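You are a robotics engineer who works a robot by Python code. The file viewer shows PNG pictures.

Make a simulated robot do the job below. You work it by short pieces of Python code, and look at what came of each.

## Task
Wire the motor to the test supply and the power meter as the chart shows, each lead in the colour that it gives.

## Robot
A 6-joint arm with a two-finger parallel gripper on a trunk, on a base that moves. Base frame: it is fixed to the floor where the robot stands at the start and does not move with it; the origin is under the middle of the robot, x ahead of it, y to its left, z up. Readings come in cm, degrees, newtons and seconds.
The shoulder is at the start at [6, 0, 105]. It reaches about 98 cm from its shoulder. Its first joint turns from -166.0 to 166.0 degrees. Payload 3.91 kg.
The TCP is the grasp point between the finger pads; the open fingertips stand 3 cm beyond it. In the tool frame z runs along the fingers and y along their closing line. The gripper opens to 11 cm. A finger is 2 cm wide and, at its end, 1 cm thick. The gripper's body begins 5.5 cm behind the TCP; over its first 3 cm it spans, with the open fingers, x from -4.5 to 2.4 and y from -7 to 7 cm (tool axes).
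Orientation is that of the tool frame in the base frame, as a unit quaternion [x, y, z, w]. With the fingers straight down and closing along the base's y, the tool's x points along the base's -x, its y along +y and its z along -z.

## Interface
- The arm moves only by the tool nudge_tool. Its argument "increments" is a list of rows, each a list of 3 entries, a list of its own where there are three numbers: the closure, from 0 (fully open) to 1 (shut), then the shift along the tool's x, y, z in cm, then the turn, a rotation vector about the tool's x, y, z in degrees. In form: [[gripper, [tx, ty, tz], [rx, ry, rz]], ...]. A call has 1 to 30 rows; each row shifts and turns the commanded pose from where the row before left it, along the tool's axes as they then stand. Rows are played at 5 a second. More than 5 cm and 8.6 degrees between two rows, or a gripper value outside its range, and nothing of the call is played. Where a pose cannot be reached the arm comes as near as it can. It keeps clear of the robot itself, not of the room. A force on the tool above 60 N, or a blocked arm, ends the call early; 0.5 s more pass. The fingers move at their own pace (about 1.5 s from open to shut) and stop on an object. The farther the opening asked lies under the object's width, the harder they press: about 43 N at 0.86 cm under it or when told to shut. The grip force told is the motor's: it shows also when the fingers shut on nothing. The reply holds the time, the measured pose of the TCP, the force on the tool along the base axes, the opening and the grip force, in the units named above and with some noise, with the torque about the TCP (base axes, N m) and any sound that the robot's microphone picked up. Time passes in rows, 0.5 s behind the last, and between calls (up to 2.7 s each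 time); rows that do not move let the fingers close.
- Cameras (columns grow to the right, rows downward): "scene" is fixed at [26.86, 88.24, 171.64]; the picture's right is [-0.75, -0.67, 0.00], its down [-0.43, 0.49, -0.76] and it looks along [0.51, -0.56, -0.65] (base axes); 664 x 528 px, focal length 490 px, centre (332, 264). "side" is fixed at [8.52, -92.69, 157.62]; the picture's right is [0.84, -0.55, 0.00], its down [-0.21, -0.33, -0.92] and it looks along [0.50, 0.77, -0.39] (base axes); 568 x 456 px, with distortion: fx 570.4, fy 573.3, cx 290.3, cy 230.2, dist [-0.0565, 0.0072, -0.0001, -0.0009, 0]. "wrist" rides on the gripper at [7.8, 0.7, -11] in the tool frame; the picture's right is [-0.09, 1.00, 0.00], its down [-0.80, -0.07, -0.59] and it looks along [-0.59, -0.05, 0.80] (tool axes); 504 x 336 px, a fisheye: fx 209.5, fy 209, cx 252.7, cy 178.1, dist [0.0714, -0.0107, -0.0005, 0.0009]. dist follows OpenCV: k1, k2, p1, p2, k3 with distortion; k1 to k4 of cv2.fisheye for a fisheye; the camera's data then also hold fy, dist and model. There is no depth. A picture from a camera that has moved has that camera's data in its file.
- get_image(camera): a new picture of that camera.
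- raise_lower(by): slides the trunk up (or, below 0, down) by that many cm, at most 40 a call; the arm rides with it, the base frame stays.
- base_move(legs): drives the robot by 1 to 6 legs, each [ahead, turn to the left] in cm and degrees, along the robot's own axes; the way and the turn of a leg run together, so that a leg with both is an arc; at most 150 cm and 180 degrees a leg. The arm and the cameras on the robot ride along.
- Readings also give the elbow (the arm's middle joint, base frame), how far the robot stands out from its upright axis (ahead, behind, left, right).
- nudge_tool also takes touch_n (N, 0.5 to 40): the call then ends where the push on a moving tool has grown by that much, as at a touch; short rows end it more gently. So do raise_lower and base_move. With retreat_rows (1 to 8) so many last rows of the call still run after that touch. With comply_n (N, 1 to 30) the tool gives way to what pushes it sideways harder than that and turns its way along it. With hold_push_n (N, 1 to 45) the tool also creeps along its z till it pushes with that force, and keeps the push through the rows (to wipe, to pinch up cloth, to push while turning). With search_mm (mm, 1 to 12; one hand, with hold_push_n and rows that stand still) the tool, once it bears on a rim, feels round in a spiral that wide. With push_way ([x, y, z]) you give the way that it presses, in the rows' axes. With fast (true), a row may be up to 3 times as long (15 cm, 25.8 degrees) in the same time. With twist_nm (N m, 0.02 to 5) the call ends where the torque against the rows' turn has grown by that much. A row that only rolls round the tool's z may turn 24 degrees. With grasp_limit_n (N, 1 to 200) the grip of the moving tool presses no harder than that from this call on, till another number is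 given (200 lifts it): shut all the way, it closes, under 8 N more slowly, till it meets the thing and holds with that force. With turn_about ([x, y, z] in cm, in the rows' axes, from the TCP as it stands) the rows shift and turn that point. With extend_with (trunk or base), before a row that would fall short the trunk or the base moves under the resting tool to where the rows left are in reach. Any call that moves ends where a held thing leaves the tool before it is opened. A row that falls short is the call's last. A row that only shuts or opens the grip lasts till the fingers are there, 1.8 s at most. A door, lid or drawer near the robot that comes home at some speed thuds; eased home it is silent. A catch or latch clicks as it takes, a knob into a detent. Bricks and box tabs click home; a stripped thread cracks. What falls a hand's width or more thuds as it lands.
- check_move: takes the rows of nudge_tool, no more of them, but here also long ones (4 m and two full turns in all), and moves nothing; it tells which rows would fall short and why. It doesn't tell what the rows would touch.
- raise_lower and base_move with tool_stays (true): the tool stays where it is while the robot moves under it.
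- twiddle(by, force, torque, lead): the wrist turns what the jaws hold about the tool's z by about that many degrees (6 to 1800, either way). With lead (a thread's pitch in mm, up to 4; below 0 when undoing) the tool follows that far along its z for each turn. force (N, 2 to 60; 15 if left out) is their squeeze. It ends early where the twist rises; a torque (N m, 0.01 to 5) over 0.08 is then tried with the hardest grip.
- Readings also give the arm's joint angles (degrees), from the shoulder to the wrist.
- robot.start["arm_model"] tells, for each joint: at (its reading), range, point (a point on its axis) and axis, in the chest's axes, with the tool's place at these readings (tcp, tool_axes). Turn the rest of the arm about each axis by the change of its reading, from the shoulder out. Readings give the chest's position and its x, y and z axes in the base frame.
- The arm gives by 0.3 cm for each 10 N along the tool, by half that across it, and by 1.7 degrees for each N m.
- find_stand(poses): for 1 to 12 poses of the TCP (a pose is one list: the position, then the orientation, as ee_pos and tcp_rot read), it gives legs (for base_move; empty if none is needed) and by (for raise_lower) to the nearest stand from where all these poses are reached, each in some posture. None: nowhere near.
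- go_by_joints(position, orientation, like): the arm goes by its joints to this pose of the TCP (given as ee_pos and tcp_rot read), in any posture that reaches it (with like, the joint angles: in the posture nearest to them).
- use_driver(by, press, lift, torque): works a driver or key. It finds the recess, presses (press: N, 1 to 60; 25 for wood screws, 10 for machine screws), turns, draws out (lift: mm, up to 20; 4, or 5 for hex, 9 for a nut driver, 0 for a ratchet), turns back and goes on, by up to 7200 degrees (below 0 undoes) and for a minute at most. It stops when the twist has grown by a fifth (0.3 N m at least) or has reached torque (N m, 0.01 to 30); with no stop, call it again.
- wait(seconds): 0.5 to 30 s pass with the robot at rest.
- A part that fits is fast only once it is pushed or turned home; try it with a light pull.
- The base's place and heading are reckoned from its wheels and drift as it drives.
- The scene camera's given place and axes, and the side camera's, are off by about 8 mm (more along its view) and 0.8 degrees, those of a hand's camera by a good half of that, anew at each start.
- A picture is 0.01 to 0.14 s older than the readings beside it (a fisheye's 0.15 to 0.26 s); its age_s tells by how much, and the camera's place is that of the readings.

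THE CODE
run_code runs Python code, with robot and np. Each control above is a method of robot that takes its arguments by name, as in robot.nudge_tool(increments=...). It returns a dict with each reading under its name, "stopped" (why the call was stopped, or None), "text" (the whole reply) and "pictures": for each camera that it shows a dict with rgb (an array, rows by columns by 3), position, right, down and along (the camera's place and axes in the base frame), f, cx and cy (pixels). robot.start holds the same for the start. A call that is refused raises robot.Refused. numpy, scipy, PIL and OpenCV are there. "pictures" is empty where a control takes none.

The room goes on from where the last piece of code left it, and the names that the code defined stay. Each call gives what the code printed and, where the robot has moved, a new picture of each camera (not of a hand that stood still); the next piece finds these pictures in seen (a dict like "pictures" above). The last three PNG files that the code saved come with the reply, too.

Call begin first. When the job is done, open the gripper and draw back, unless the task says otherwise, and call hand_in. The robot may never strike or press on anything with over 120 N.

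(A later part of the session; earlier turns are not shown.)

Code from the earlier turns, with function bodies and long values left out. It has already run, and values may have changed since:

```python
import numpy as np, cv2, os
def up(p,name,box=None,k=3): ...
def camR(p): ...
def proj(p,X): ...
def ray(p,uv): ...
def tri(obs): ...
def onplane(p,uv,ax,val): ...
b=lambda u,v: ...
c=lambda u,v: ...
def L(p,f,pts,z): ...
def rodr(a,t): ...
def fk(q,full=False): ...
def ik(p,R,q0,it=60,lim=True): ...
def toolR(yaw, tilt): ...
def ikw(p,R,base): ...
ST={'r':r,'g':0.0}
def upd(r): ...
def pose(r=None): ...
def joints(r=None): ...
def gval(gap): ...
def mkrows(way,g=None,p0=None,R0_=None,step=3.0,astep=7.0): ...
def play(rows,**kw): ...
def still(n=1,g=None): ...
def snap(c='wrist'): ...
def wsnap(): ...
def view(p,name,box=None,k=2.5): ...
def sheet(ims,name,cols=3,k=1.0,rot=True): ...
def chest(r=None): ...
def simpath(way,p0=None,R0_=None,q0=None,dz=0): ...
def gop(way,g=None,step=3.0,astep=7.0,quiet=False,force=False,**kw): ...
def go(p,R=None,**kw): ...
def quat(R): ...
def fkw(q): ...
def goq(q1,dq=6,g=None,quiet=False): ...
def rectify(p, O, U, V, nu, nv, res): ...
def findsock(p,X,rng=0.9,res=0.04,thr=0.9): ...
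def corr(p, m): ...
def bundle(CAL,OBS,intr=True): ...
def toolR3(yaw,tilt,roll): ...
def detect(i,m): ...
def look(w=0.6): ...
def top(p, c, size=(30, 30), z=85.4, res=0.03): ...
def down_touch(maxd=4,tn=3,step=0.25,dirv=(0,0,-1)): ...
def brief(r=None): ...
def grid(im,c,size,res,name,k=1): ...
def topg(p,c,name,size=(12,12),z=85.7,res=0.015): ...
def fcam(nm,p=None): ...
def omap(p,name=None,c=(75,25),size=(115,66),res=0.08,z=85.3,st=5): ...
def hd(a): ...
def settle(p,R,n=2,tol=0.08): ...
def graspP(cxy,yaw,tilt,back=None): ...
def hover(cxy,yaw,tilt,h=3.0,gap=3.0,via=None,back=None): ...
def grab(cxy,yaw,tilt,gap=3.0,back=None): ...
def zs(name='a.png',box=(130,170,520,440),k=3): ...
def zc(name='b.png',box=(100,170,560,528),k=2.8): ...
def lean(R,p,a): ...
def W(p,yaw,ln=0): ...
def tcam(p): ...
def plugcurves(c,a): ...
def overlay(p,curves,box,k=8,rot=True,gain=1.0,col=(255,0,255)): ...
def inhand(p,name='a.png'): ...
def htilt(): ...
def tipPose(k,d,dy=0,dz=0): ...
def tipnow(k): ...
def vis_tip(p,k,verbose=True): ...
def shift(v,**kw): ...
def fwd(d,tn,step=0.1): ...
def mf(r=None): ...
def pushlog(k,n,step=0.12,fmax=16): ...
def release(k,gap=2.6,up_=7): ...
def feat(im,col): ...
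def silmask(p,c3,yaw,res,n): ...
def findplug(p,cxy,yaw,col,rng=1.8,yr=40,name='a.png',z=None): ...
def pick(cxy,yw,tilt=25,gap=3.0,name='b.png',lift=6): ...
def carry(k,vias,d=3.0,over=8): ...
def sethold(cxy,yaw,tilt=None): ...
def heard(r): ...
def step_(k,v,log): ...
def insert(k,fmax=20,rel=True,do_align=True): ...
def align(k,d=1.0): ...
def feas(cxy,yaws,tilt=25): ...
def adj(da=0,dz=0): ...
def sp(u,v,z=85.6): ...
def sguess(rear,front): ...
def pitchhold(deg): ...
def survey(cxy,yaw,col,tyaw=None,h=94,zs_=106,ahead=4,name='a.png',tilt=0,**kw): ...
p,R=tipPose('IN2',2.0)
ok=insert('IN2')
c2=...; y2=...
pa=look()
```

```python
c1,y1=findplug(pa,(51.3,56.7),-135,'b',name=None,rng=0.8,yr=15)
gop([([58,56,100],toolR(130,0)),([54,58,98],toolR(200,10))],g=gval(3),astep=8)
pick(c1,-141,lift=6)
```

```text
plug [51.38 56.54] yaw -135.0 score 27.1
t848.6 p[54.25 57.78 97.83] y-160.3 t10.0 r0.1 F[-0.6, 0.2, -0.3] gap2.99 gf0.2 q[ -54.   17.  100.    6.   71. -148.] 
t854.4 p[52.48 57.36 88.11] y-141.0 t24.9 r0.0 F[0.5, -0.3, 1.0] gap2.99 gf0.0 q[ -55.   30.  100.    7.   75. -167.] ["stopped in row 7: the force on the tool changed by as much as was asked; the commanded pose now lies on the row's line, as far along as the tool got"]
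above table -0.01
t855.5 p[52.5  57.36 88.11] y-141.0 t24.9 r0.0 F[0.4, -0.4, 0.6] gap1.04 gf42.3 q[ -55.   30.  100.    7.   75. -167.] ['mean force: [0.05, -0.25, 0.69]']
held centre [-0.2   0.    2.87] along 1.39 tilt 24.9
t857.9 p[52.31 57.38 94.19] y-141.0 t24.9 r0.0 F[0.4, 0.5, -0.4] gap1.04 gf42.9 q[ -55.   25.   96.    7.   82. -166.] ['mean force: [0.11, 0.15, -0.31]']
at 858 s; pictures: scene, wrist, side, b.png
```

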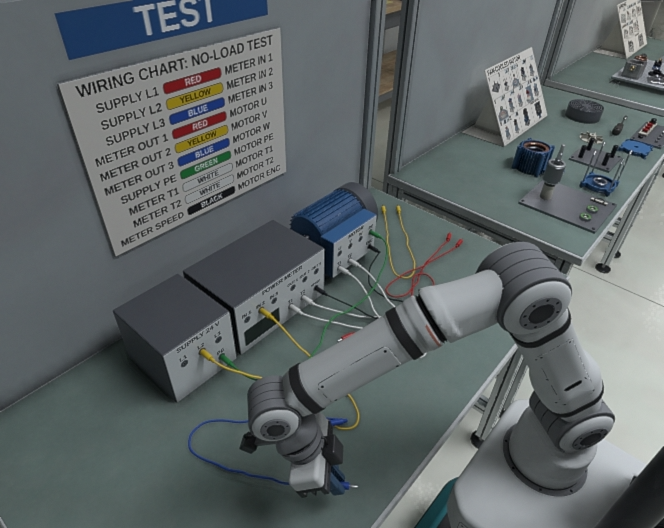

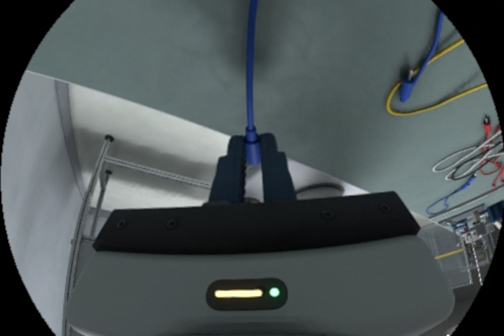

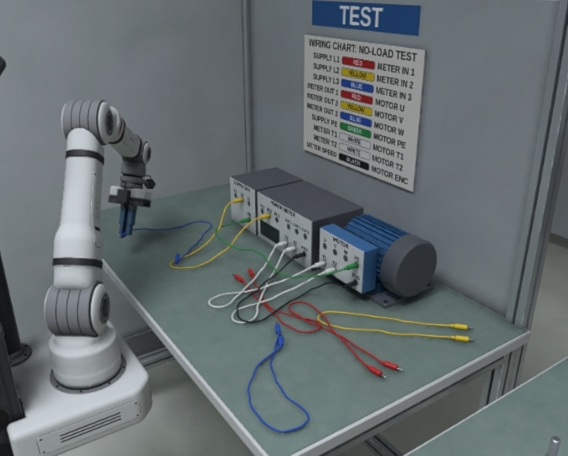

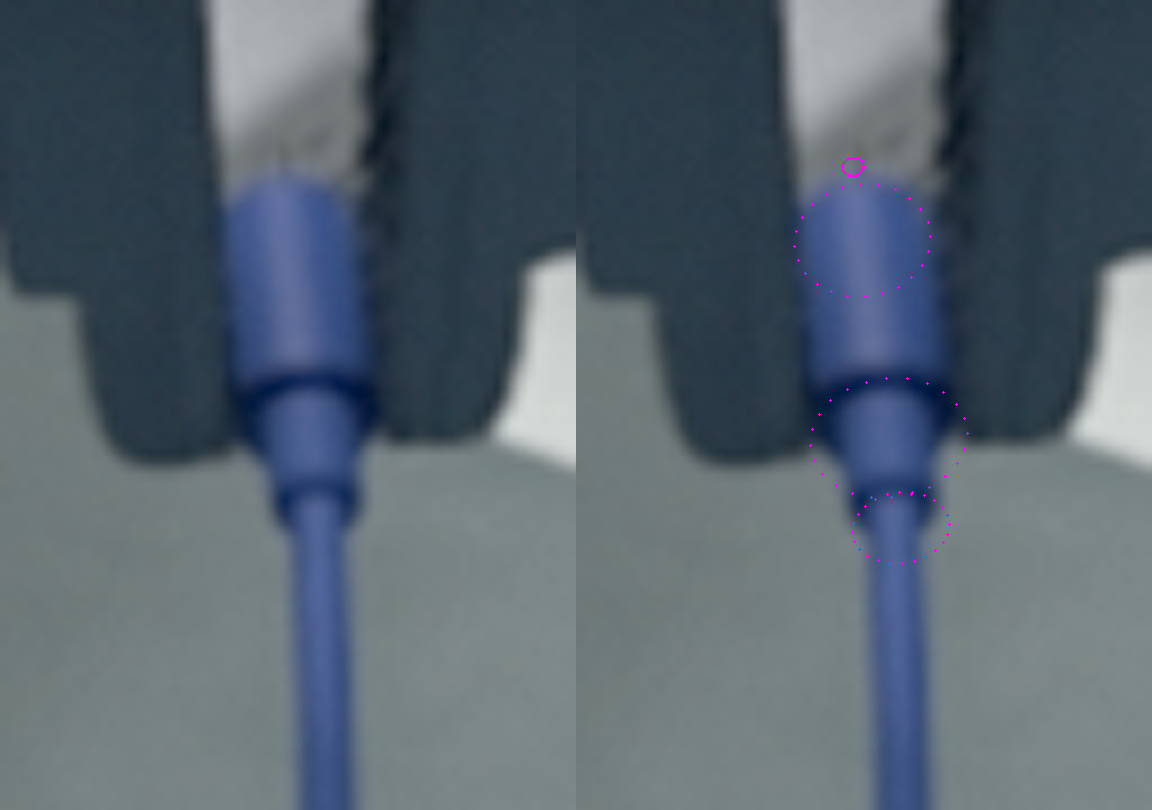

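```python
adj(0.2)
gop([([56,60,108],toolR(190,10)),([60,58,118],toolR(110,10)),([62,56,128],toolR(40,25))],step=1.2,astep=4)
upd(robot.raise_lower(by=16,touch_n=6)); brief(); zc('a.png')
gop([([64,58,158],toolR(25,40))],step=0.7,astep=4); upd(robot.wait(seconds=2))
zs('c.png',(60,0,400,340),3)
```

```text
t869.3 p[ 62.    55.97 128.1 ] y40.3 t25.1 r-0.3 F[1.2, -0.4, 0.8] gap1.04 gf43.6 q[-49.   4.  72.  -4.  79.   9.] 
t880.1 p[ 62.07  56.01 143.95] y40.3 t25.1 r-0.3 F[-0.4, -0.1, -0.5] gap1.04 gf42.9 q[-49.   4.  72.  -4.  79.   9.] 
t885.1 p[ 63.89  57.84 157.95] y25.1 t40.1 r0.0 F[-0.3, -0.1, -0.6] gap1.04 gf42.9 q[-54.  16.  37. -19.  92.  23.]
at 889 s; pictures: scene, wrist, side, a.png, c.png
```

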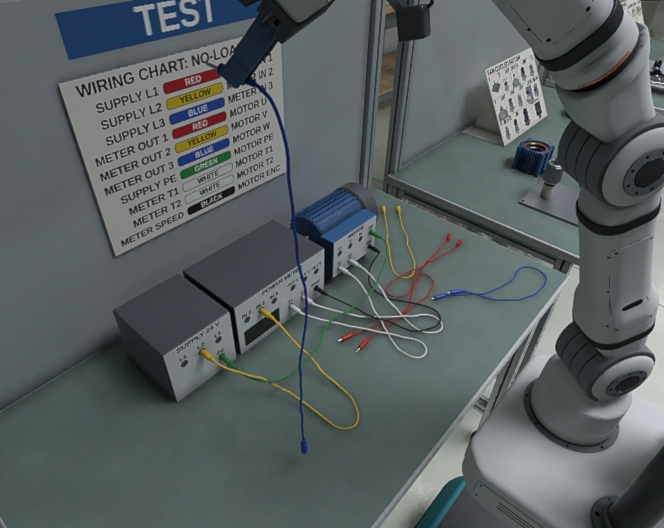

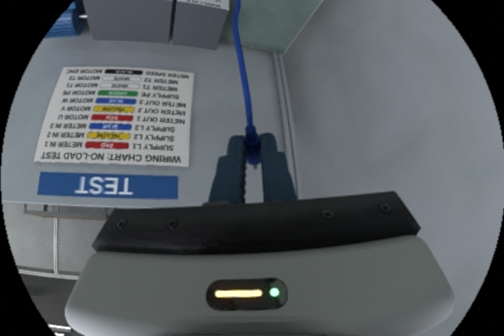

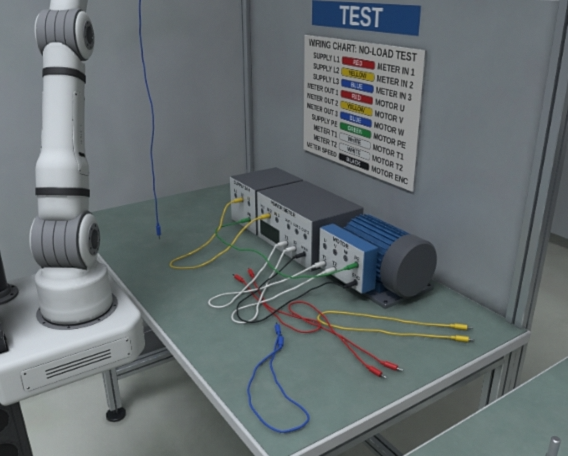

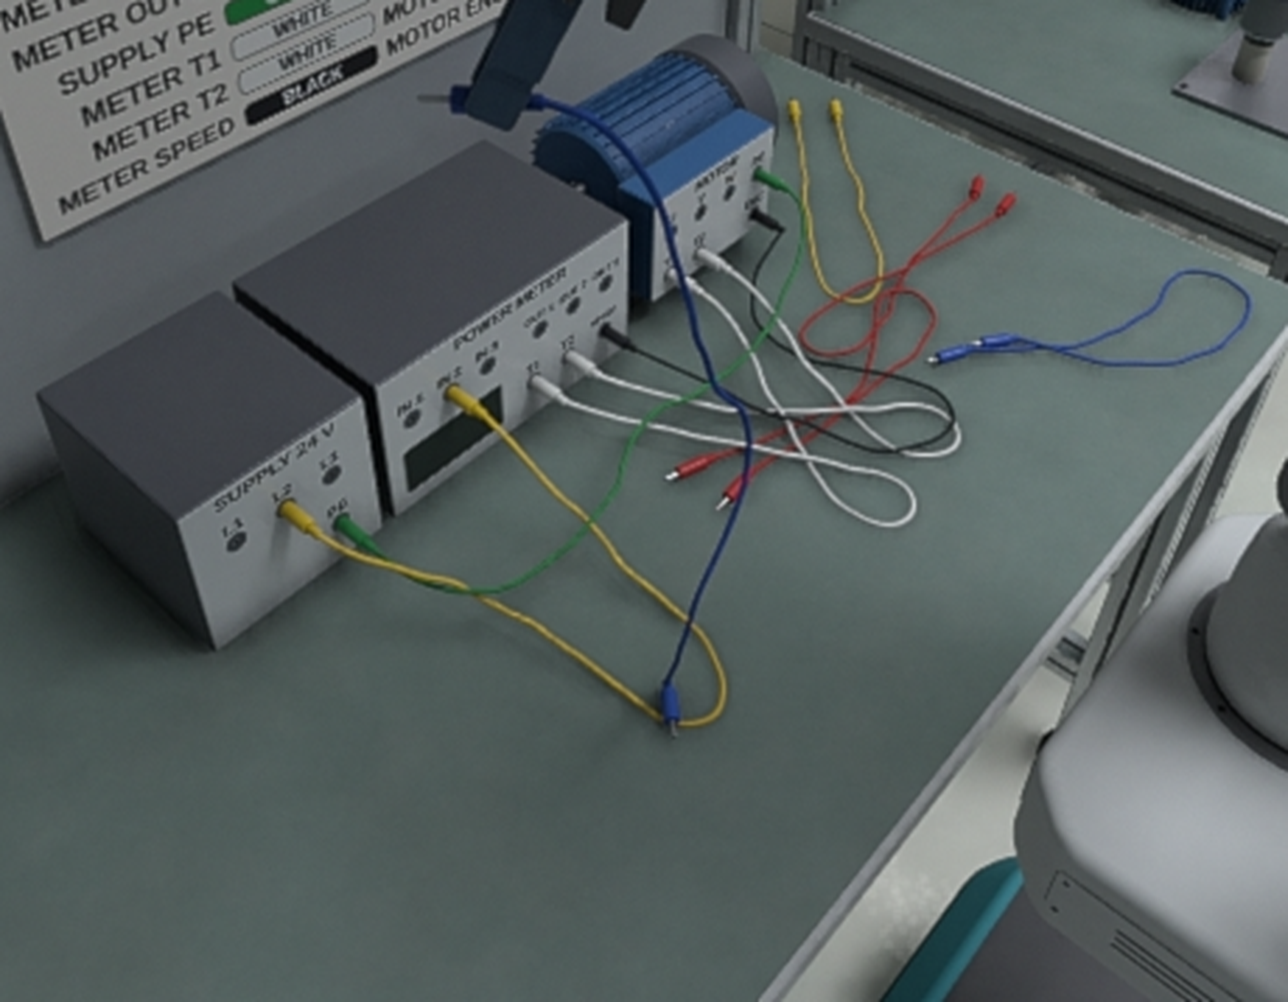

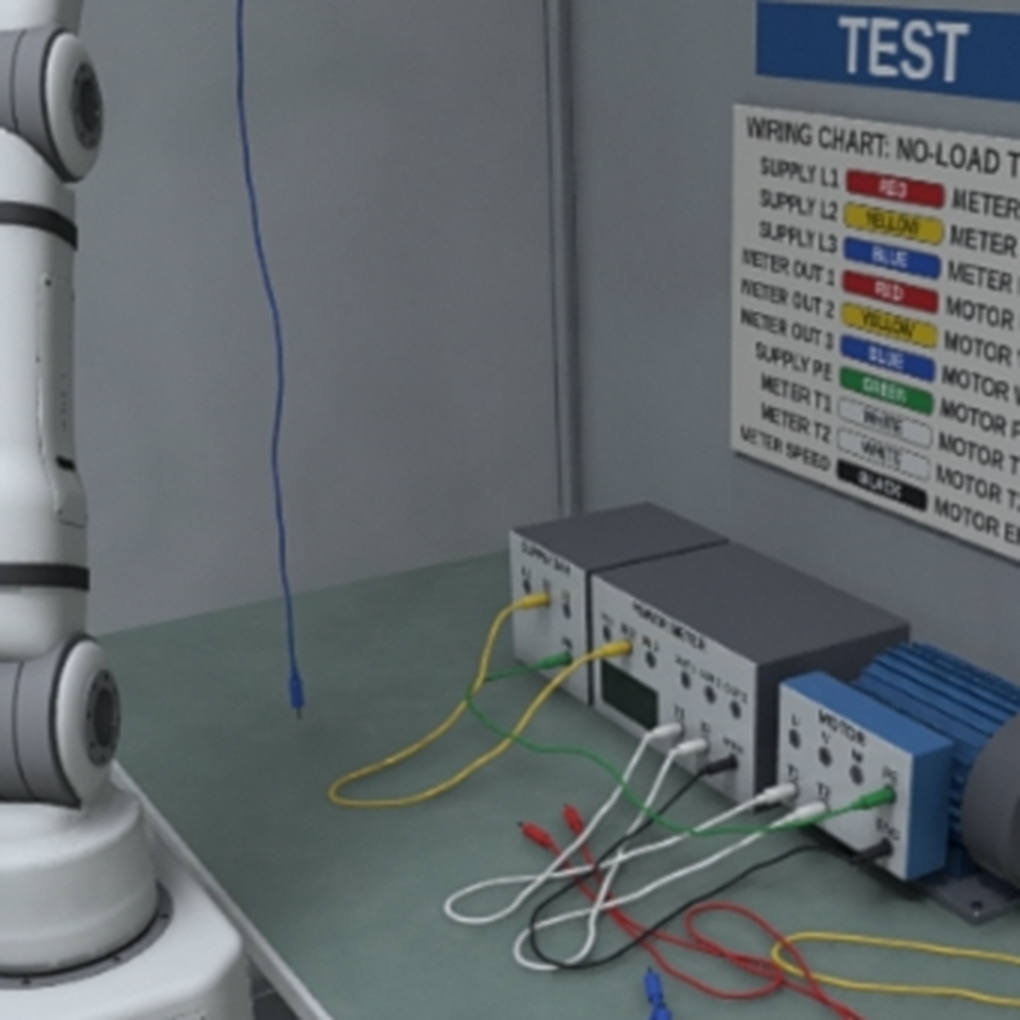

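```python
gop([([71,66,156],toolR(25,45))],step=0.5,astep=4,quiet=True); upd(robot.wait(seconds=2))
gop([([69,65,151],toolR(25,40)),([61,62,141],toolR(20,30)),([60,53,131],toolR(10,22)),([70,51,119],toolR(0,22))],step=1.0,astep=4)
upd(robot.raise_lower(by=-16,tool_stays=True)); brief(); print(ST['r']['chest position'])
carry('L3',[],d=2.0,over=7)
zc('a.png'); pa=look(); view(pa,'b.png',(100,0,400,220),3)
```

```text
Traceback (most recent call last):
  File "code73", line 2, in <module>
    gop([([71,66,156],toolR(25,45))],step=0.5,astep=4,quiet=True); upd(robot.wait(seconds=2))
    ~~~^^^^^^^^^^^^^^^^^^^^^^^^^^^^^^^^^^^^^^^^^^^^^^^^^^^^^^^^^^
  File "code8", line 19, in gop
    if not c_['ok'] and not force: raise RuntimeError('path not ok '+str(c_))
                                   ^^^^^^^^^^^^^^^^^^^^^^^^^^^^^^^^^^^^^^^^^^
RuntimeError: path not ok {'ok': False, 'err': np.float64(0.1089), 'margin': np.float64(10.6), 'q6min': np.float64(88.7), 'qend': array([-54.,  31.,  19., -20.,  89.,  22.])}
at 889 s; pictures: none, as the robot has not moved
```

```python
gop([([68,63,156],toolR(35,50))],step=0.5,astep=2,quiet=True); upd(robot.wait(seconds=2))
gop([([67,62,151],toolR(30,42)),([60,60,141],toolR(20,30)),([60,52,131],toolR(10,22)),([70,51,119],toolR(0,22))],step=1.0,astep=4)
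upd(robot.raise_lower(by=-16,tool_stays=True)); brief(); print(ST['r']['chest position'])
carry('L3',[],d=2.0,over=7)
zc('a.png'); pa=look(); view(pa,'b.png',(100,0,400,220),3)
```

```text
t906.4 p[ 69.94  51.31 118.87] y0.3 t21.9 r0.2 F[0.2, 0.2, -0.4] gap1.04 gf42.8 q[-43.  12. 102. -19.  52.  53.] 
t909.8 p[ 69.95  51.27 118.99] y-0.1 t21.9 r0.2 F[-0.2, 0.5, -0.3] gap1.04 gf43.3 q[-43.   9.  80. -15.  75.  46.] 
[22.33, 18.35, 94.7]
t914.3 p[82.89 51.52 96.96] y0.9 t25.1 r-0.2 F[0.2, -0.6, -0.2] gap1.04 gf42.7 q[-35.  27.  89. -20.  45.  47.] ['mean force: [-0.18, 0.14, -0.21]']
at 915 s; pictures: scene, wrist, side, a.png, b.png
```

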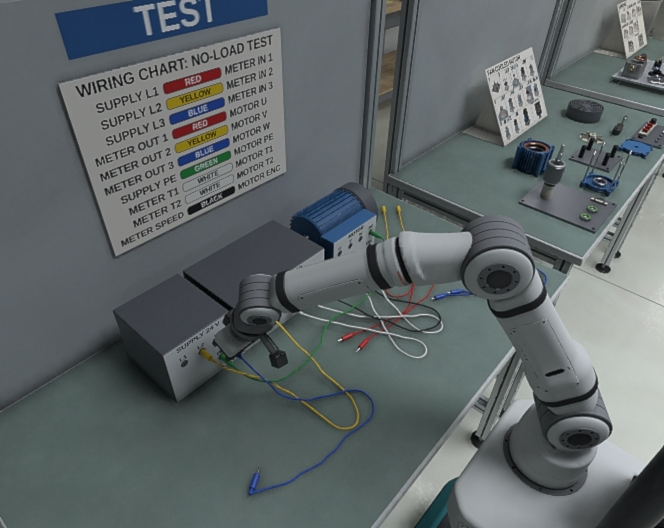

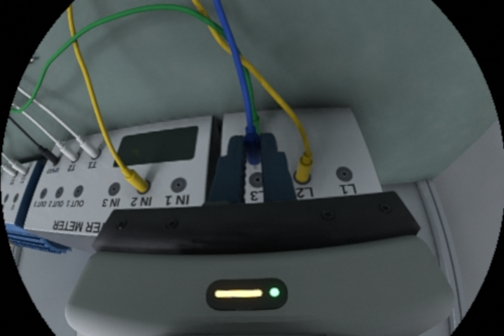

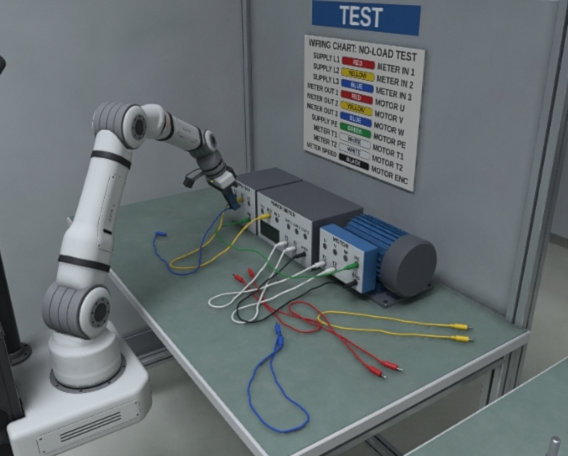

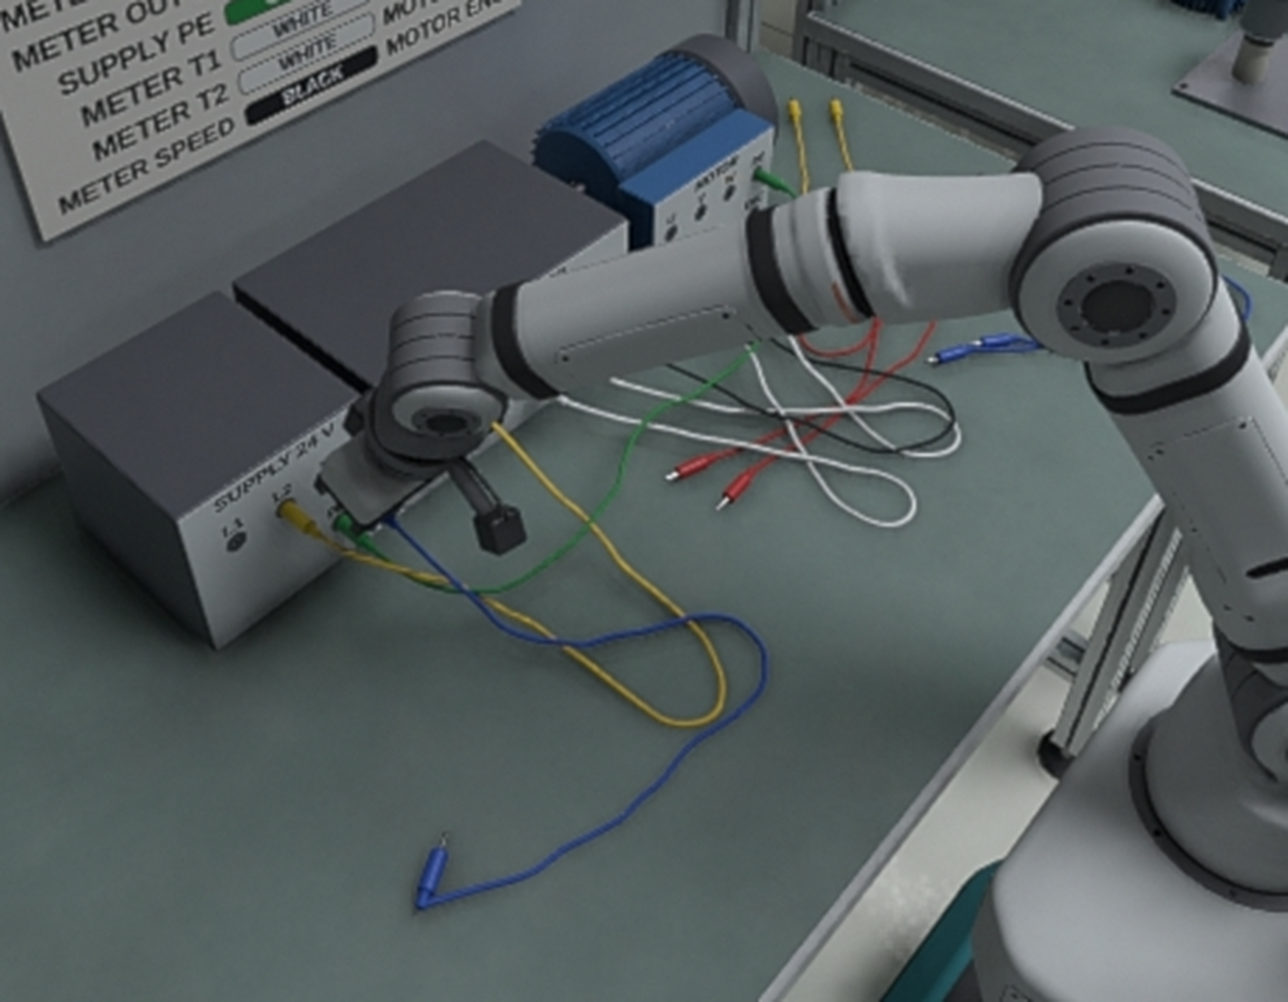

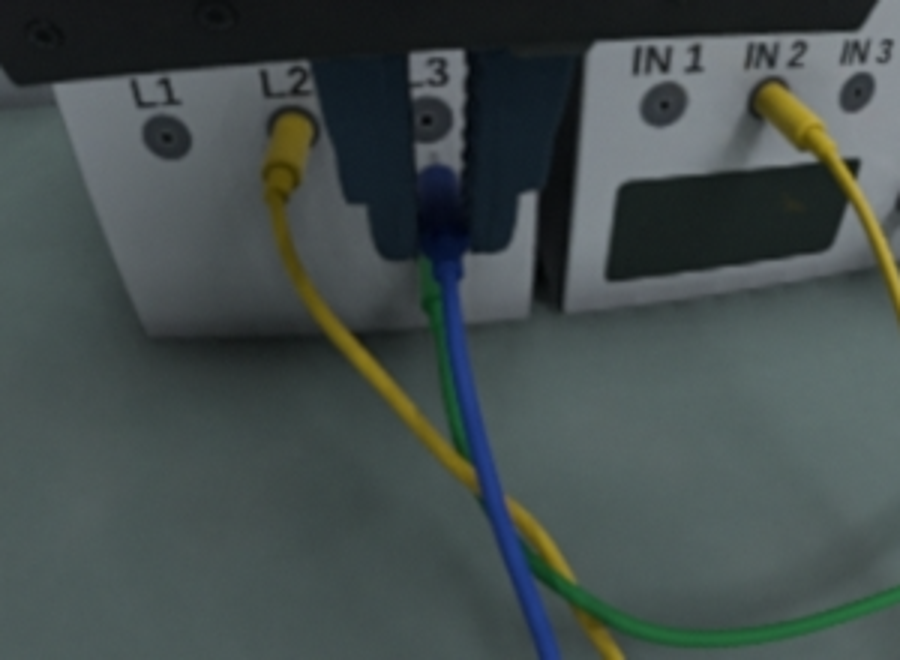

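```python
ok=insert('L3')
if ok:
    pa=look(); view(pa,'b.png',(100,0,400,200),3)
    c0,y0=sguess((428,888),(440,853));print(c0,y0)
    c1,y1=survey(c0,y0,'b',zs_=107); feas(c1,[y1])
```

```text
seen [('L1', [0.15, -0.03]), ('IN1', [0.11, -0.02]), ('IN3', [0.12, -0.01])] tip off [-0.81 -0.06 -0.05]
first [ 0.24  0.03 -0.08] [-4.1  0.4  0.3] [] stopped=False | 0.54:-3,0,0 | 0.60:-4,-0,0 | 0.66:-6,0,0 | 0.68:-7,0,0 | 0.77:-10,1,-0 | 1.01:-10,1,-0 | 1.07:-8,1,-0heard: snap | 1.08:-11,-0,-0 | 1.09:-17,-1,-1
pull 1.09:-11,-1,-1 | 1.09:-7,-0,-1 | 1.08:-1,-0,-0 | 1.08:-0,0,0 | 1.09:2,2,1 | 1.09:0,0,1
SEATED L3 1.09
t936.8 p[ 83.09  51.74 107.1 ] y0.4 t24.8 r0.1 F[-0.7, -0.4, -0.5] gap2.64 gf0.0 q[-35.  24.  77. -16.  59.  41.] 
[64.68 63.94] -60.08050665285809
t942.5 p[66.74 60.28 94.06] y-60.3 t0.3 r0.0 F[0.1, -0.8, 0.7] gap6.01 gf0.1 q[-47.  28.  89.  -0.  63. 108.] ['mean force: [0.4, 0.2, -0.14]']
plug [64.68 63.98] yaw -60.1 score 30.9
-60.08050665285809 [-59.  41.  80. -22.  74. 129.] 0.0
at 942 s; pictures: scene, wrist, side, b.png, a.png
```

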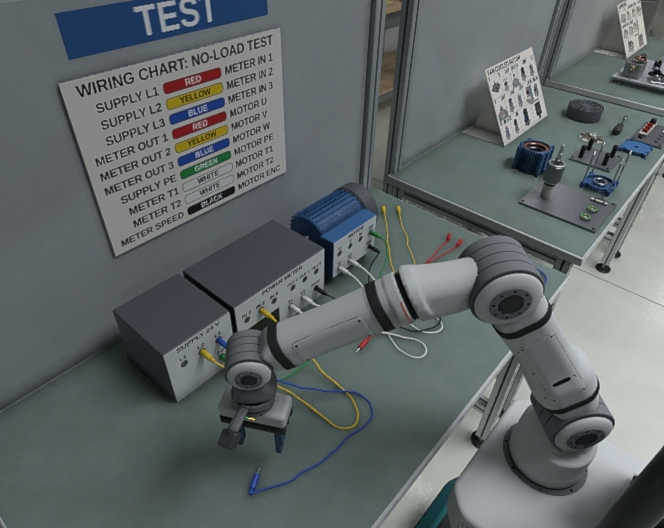

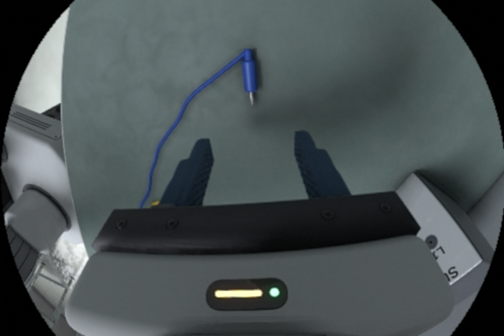

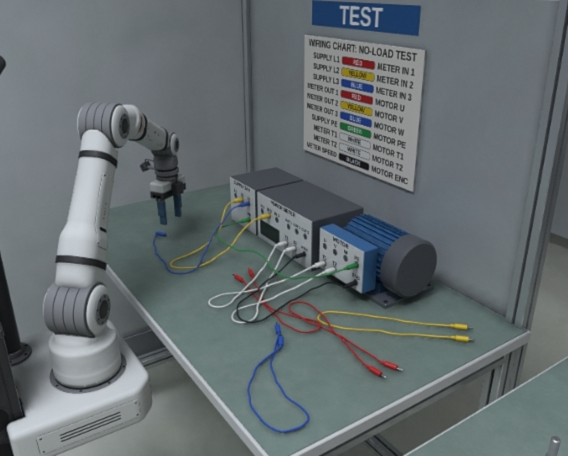

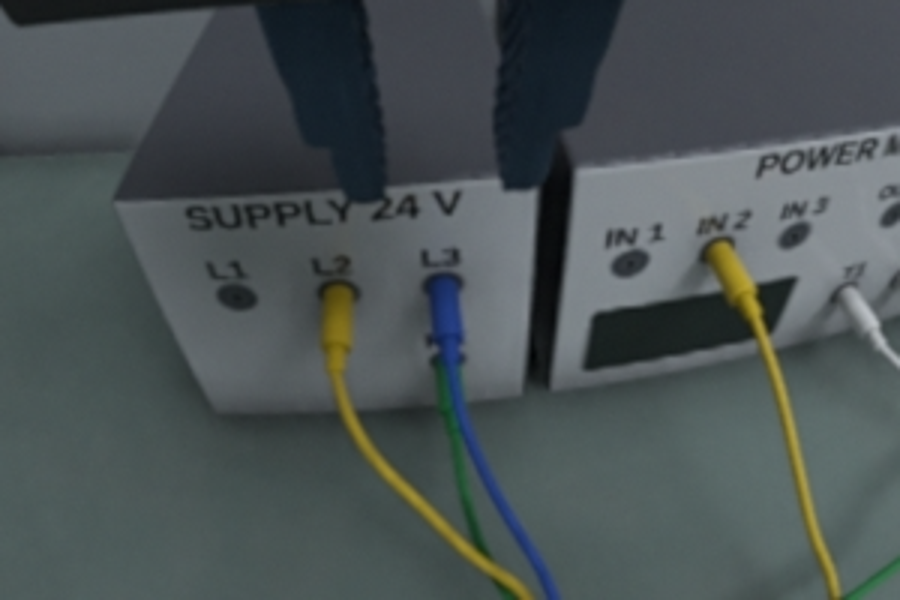

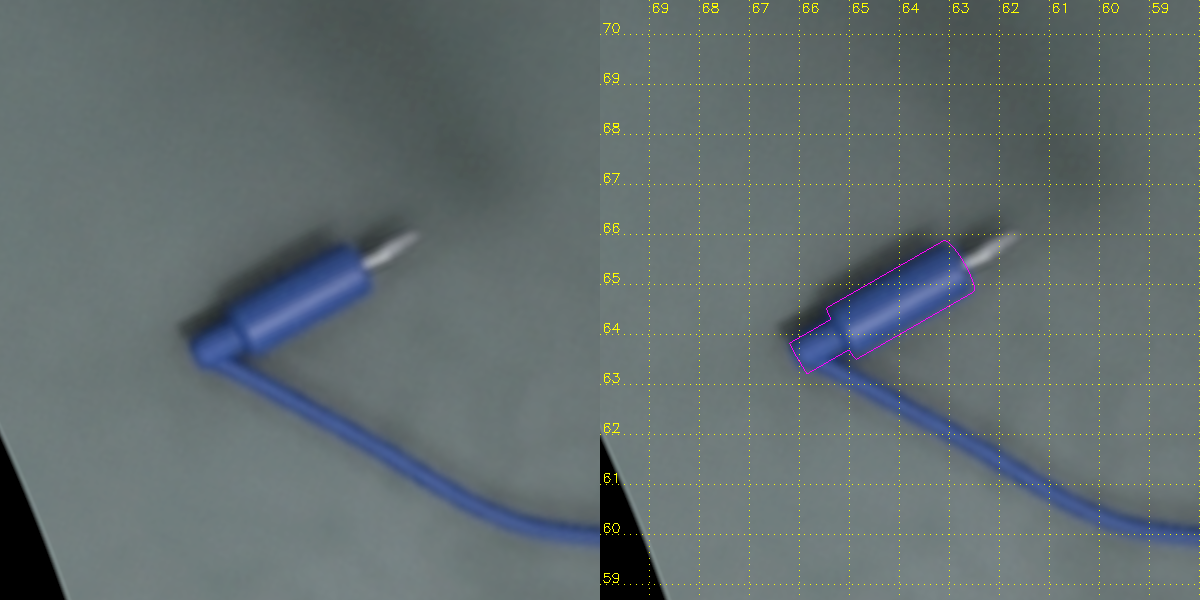

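```python
def pick(cxy,yw,tilt=25,gap=3.0,name='b.png',lift=6,back=None,side=0):
    cg=np.array(cxy)+hd(yw+90)[:2]*side
    p,R=graspP(cg,yw,tilt,back); p0,_=pose()
    gop([(p+[0,0,5],R),(p+[0,0,2.5],R)],g=gval(gap),quiet=True,astep=6)
    grab(cg,yw,tilt,gap,back); sethold(cxy,yw)
    go(pose()[0]+[0,0,lift],None,step=1.0,quiet=True); ST['pic']=look(); brief(); inhand(ST['pic'],name)
pick(c1,y1,gap=2.2,back=0.85,side=0.2)
```

```text
t948.4 p[64.32 65.11 88.06] y-60.0 t25.2 r-0.1 F[0.0, 0.1, 1.3] gap2.24 gf0.0 q[-59.  41.  80. -23.  74. 129.] ["stopped in row 7: the force on the tool changed by as much as was asked; the commanded pose now lies on the row's line, as far along as the tool got"]
above table -0.06
t949.6 p[64.35 65.1  88.05] y-60.3 t24.7 r-0.2 F[0.4, -1.1, 0.3] gap1.02 gf43.0 q[-59.  41.  80. -22.  74. 128.] ['mean force: [0.27, -0.15, 0.54]']
held centre [0.02 0.   2.77] along 1.14 tilt 24.7
t951.9 p[64.35 65.12 94.23] y-60.1 t24.8 r-0.2 F[0.1, 0.7, 0.4] gap1.02 gf43.4 q[-59.  38.  76. -22.  80. 126.] ['mean force: [-0.2, -0.31, -0.23]']
at 952 s; pictures: scene, wrist, side, b.png
```

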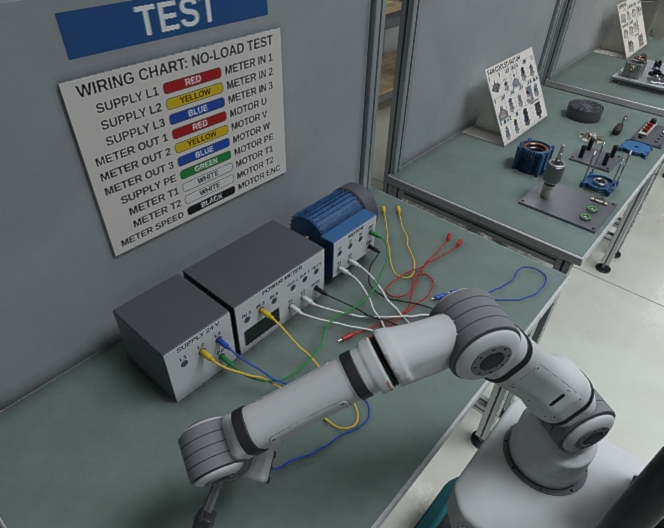

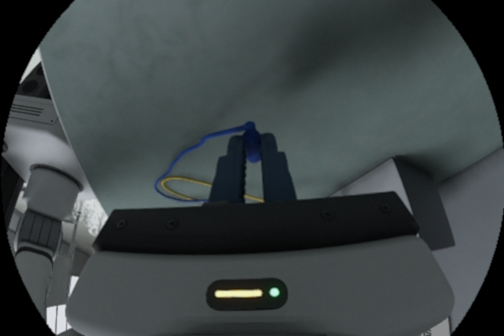

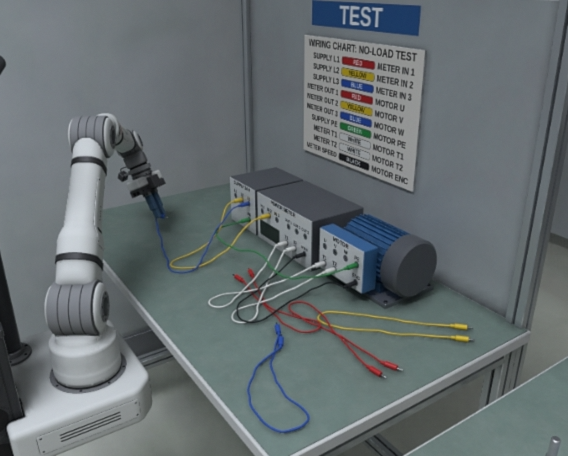

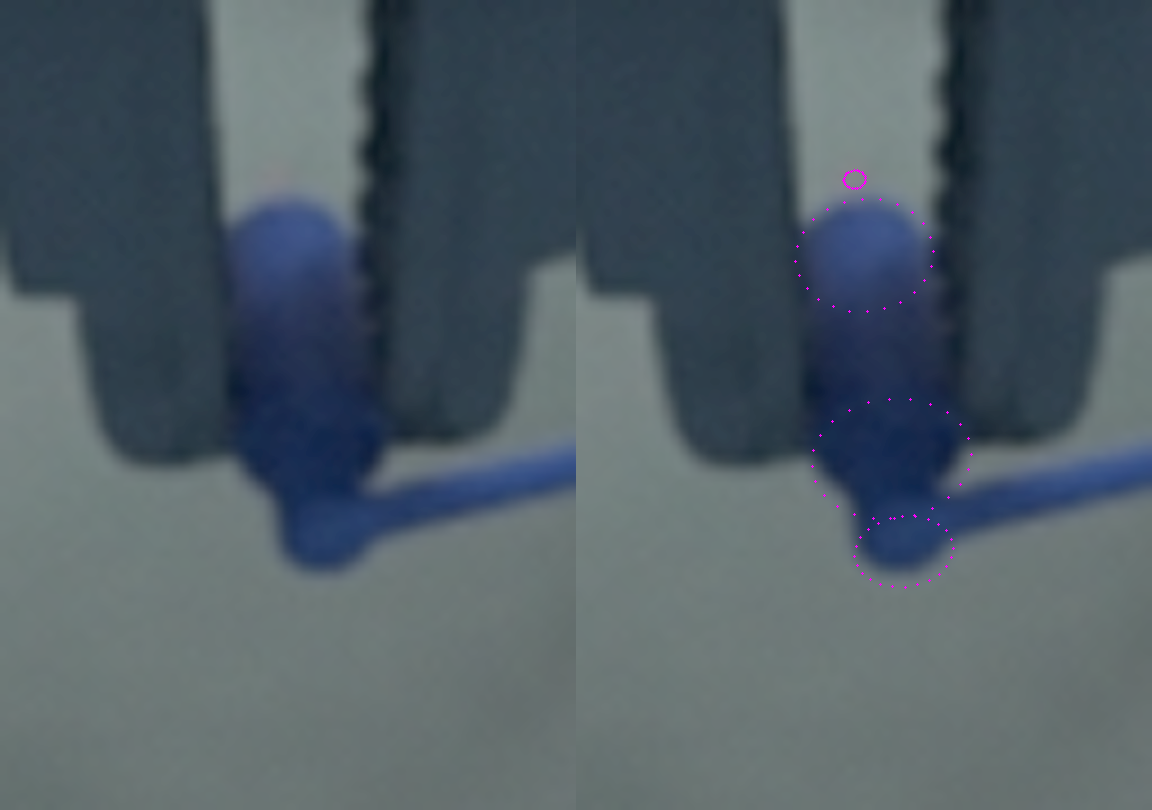

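```python
adj(0.05)
carry('IN3',[([62,60,112],toolR(-30,22)),([66,44,118],toolR(0,22))],d=2.0,over=8)
ok=insert('IN3')
pa=look(); view(pa,'b.png',(100,0,400,200),3); zc('a.png')
```

```text
t962.6 p[83.51 35.85 97.  ] y0.5 t25.0 r0.1 F[0.4, -1.1, 0.3] gap1.02 gf42.8 q[-20.  18. 103. -14.  36.  30.] ['mean force: [-0.23, -0.11, -0.43]']
seen [('IN1', [-0.03, -0.04]), ('OUT1', [0.0, -0.01]), ('OUT2', [0.0, -0.02]), ('OUT3', [0.01, -0.0])] tip off [-0.84 -0.03  0.06]
first [ 0.24  0.02 -0.01] [-3.9  0.5 -1.7] [] stopped=False | 0.55:-3,2,-1 | 0.58:-4,2,-1 | 0.57:-6,0,-1 | 0.73:-9,0,-1 | 0.74:-11,-1,-1 | 1.04:-8,0,-1heard: snap | 1.20:-10,0,-2 | 1.20:-15,0,-2
pull 1.20:-8,0,-2 | 1.19:-2,1,-2 | 1.20:1,2,-2 | 1.20:1,2,-2 | 1.20:2,2,-2 | 1.20:2,2,-1
SEATED IN3 1.2
t984.2 p[ 83.64  35.77 107.23] y0.6 t24.8 r0.1 F[-0.5, -0.8, 0.3] gap2.63 gf0.1 q[-20.  14.  92. -10.  51.  24.]
at 985 s; pictures: scene, wrist, side, b.png, a.png
```

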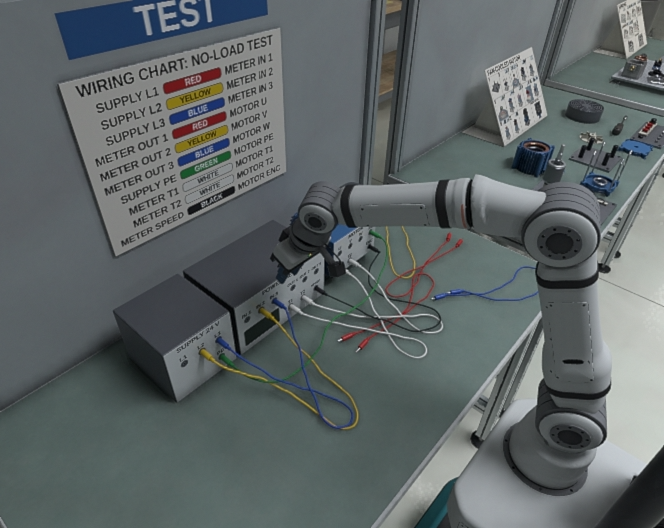

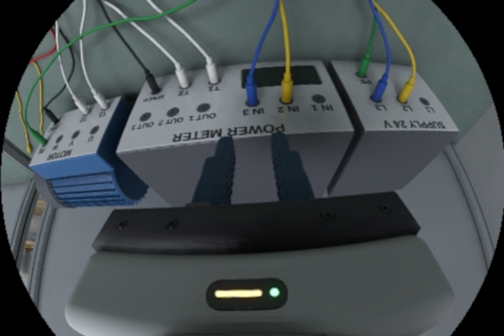

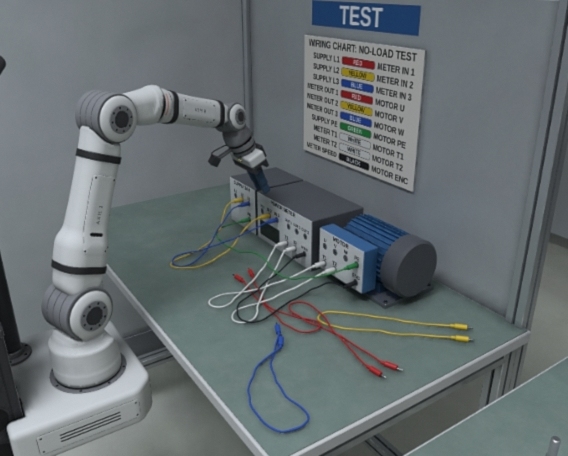

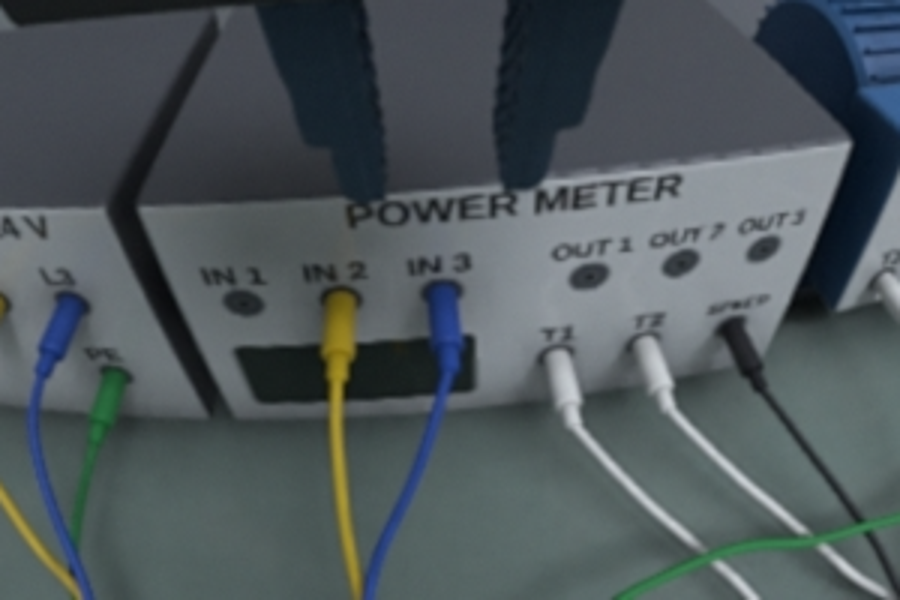

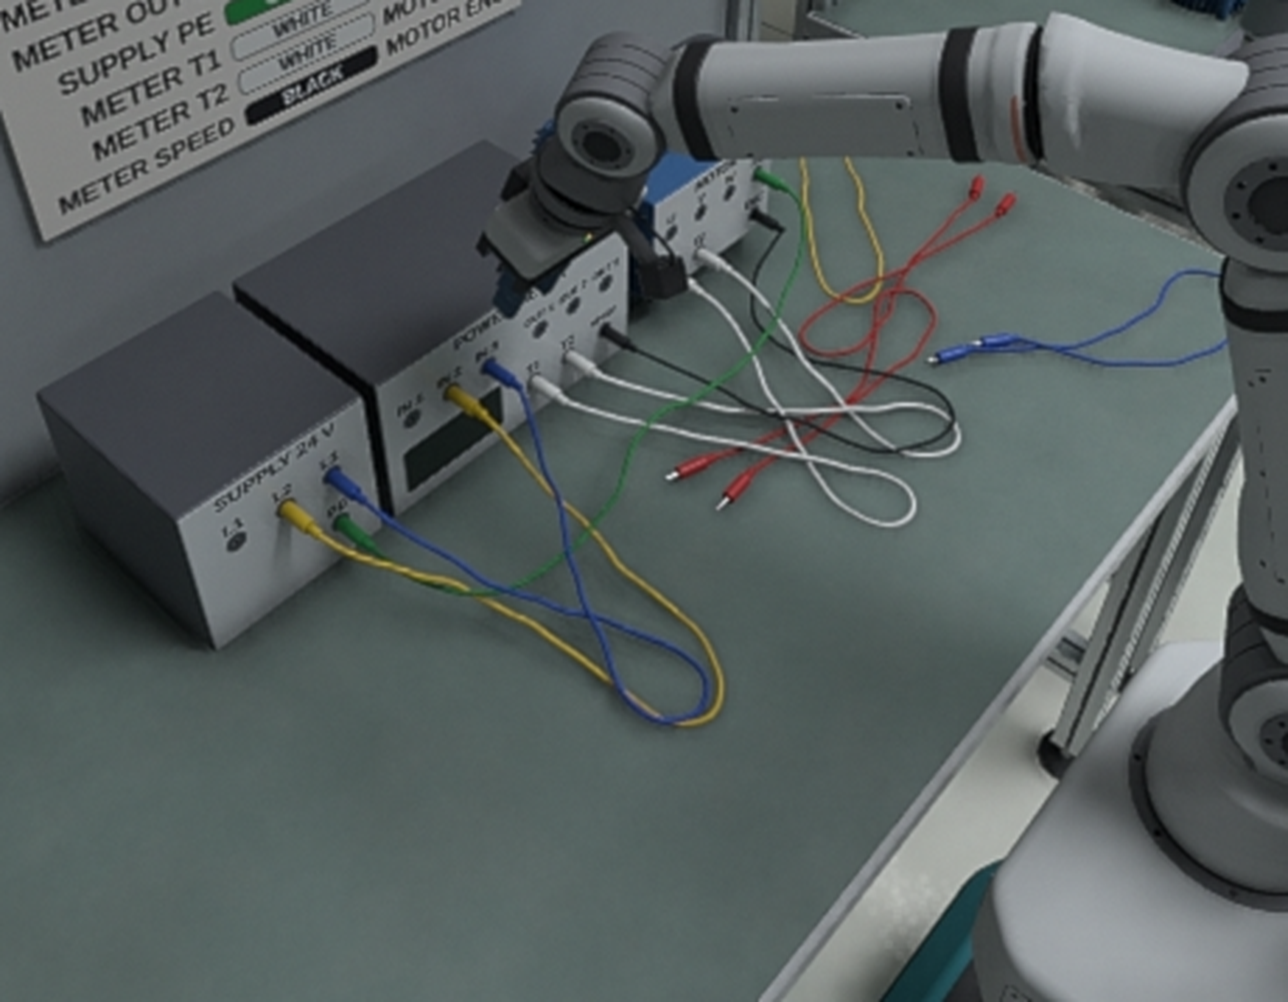

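```python
c2,y2=survey((70.96,25.84),95,'r',ahead=3,h=97,zs_=107,rng=0.8,yr=10,name=None)
pick(c2,y2,gap=2.8,lift=4)
gop([([68,36,96],toolR(95,25)),([64,58,99],toolR(80,25))],step=0.8,astep=4,touch_n=5)
zc('a.png'); zs('c.png',(110,150,450,400),3)
```

```text
t990.3 p[70.84 28.96 96.88] y94.9 t0.0 r0.3 F[0.8, -1.2, 0.6] gap6.03 gf0.0 q[-13.  10. 112.   0.  59. -81.] ['mean force: [-0.1, -0.04, -0.18]']
plug [70.84 25.84] yaw 95.0 score 44.8
t997.0 p[70.8  24.59 88.13] y95.2 t24.9 r0.2 F[-0.1, 0.0, 1.6] gap2.84 gf0.2 q[   4.   18.  120.   32.   51. -121.] ["stopped in row 7: the force on the tool changed by as much as was asked; the commanded pose now lies on the row's line, as far along as the tool got"]
above table 0.01
t998.1 p[70.84 24.58 88.13] y95.2 t24.9 r0.2 F[-0.7, 0.2, 0.0] gap1.05 gf43.1 q[   4.   18.  120.   32.   51. -121.] ['mean force: [0.11, -0.08, 0.74]']
held centre [-0.08  0.    2.82] along 1.26 tilt 24.9
t999.9 p[70.88 24.55 92.12] y95.2 t24.9 r0.2 F[0.0, -0.3, 0.6] gap1.05 gf43.1 q[   4.   14.  118.   30.   56. -117.] ['mean force: [0.14, -0.2, -0.24]']
t1014.9 p[64.28 58.   98.96] y79.6 t24.9 r-0.3 F[-1.0, -0.6, -0.7] gap1.05 gf42.7 q[-42.  13. 107.  22.  42. -52.]
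at 1016 s; pictures: scene, wrist, side, b.png, a.png, c.png
```

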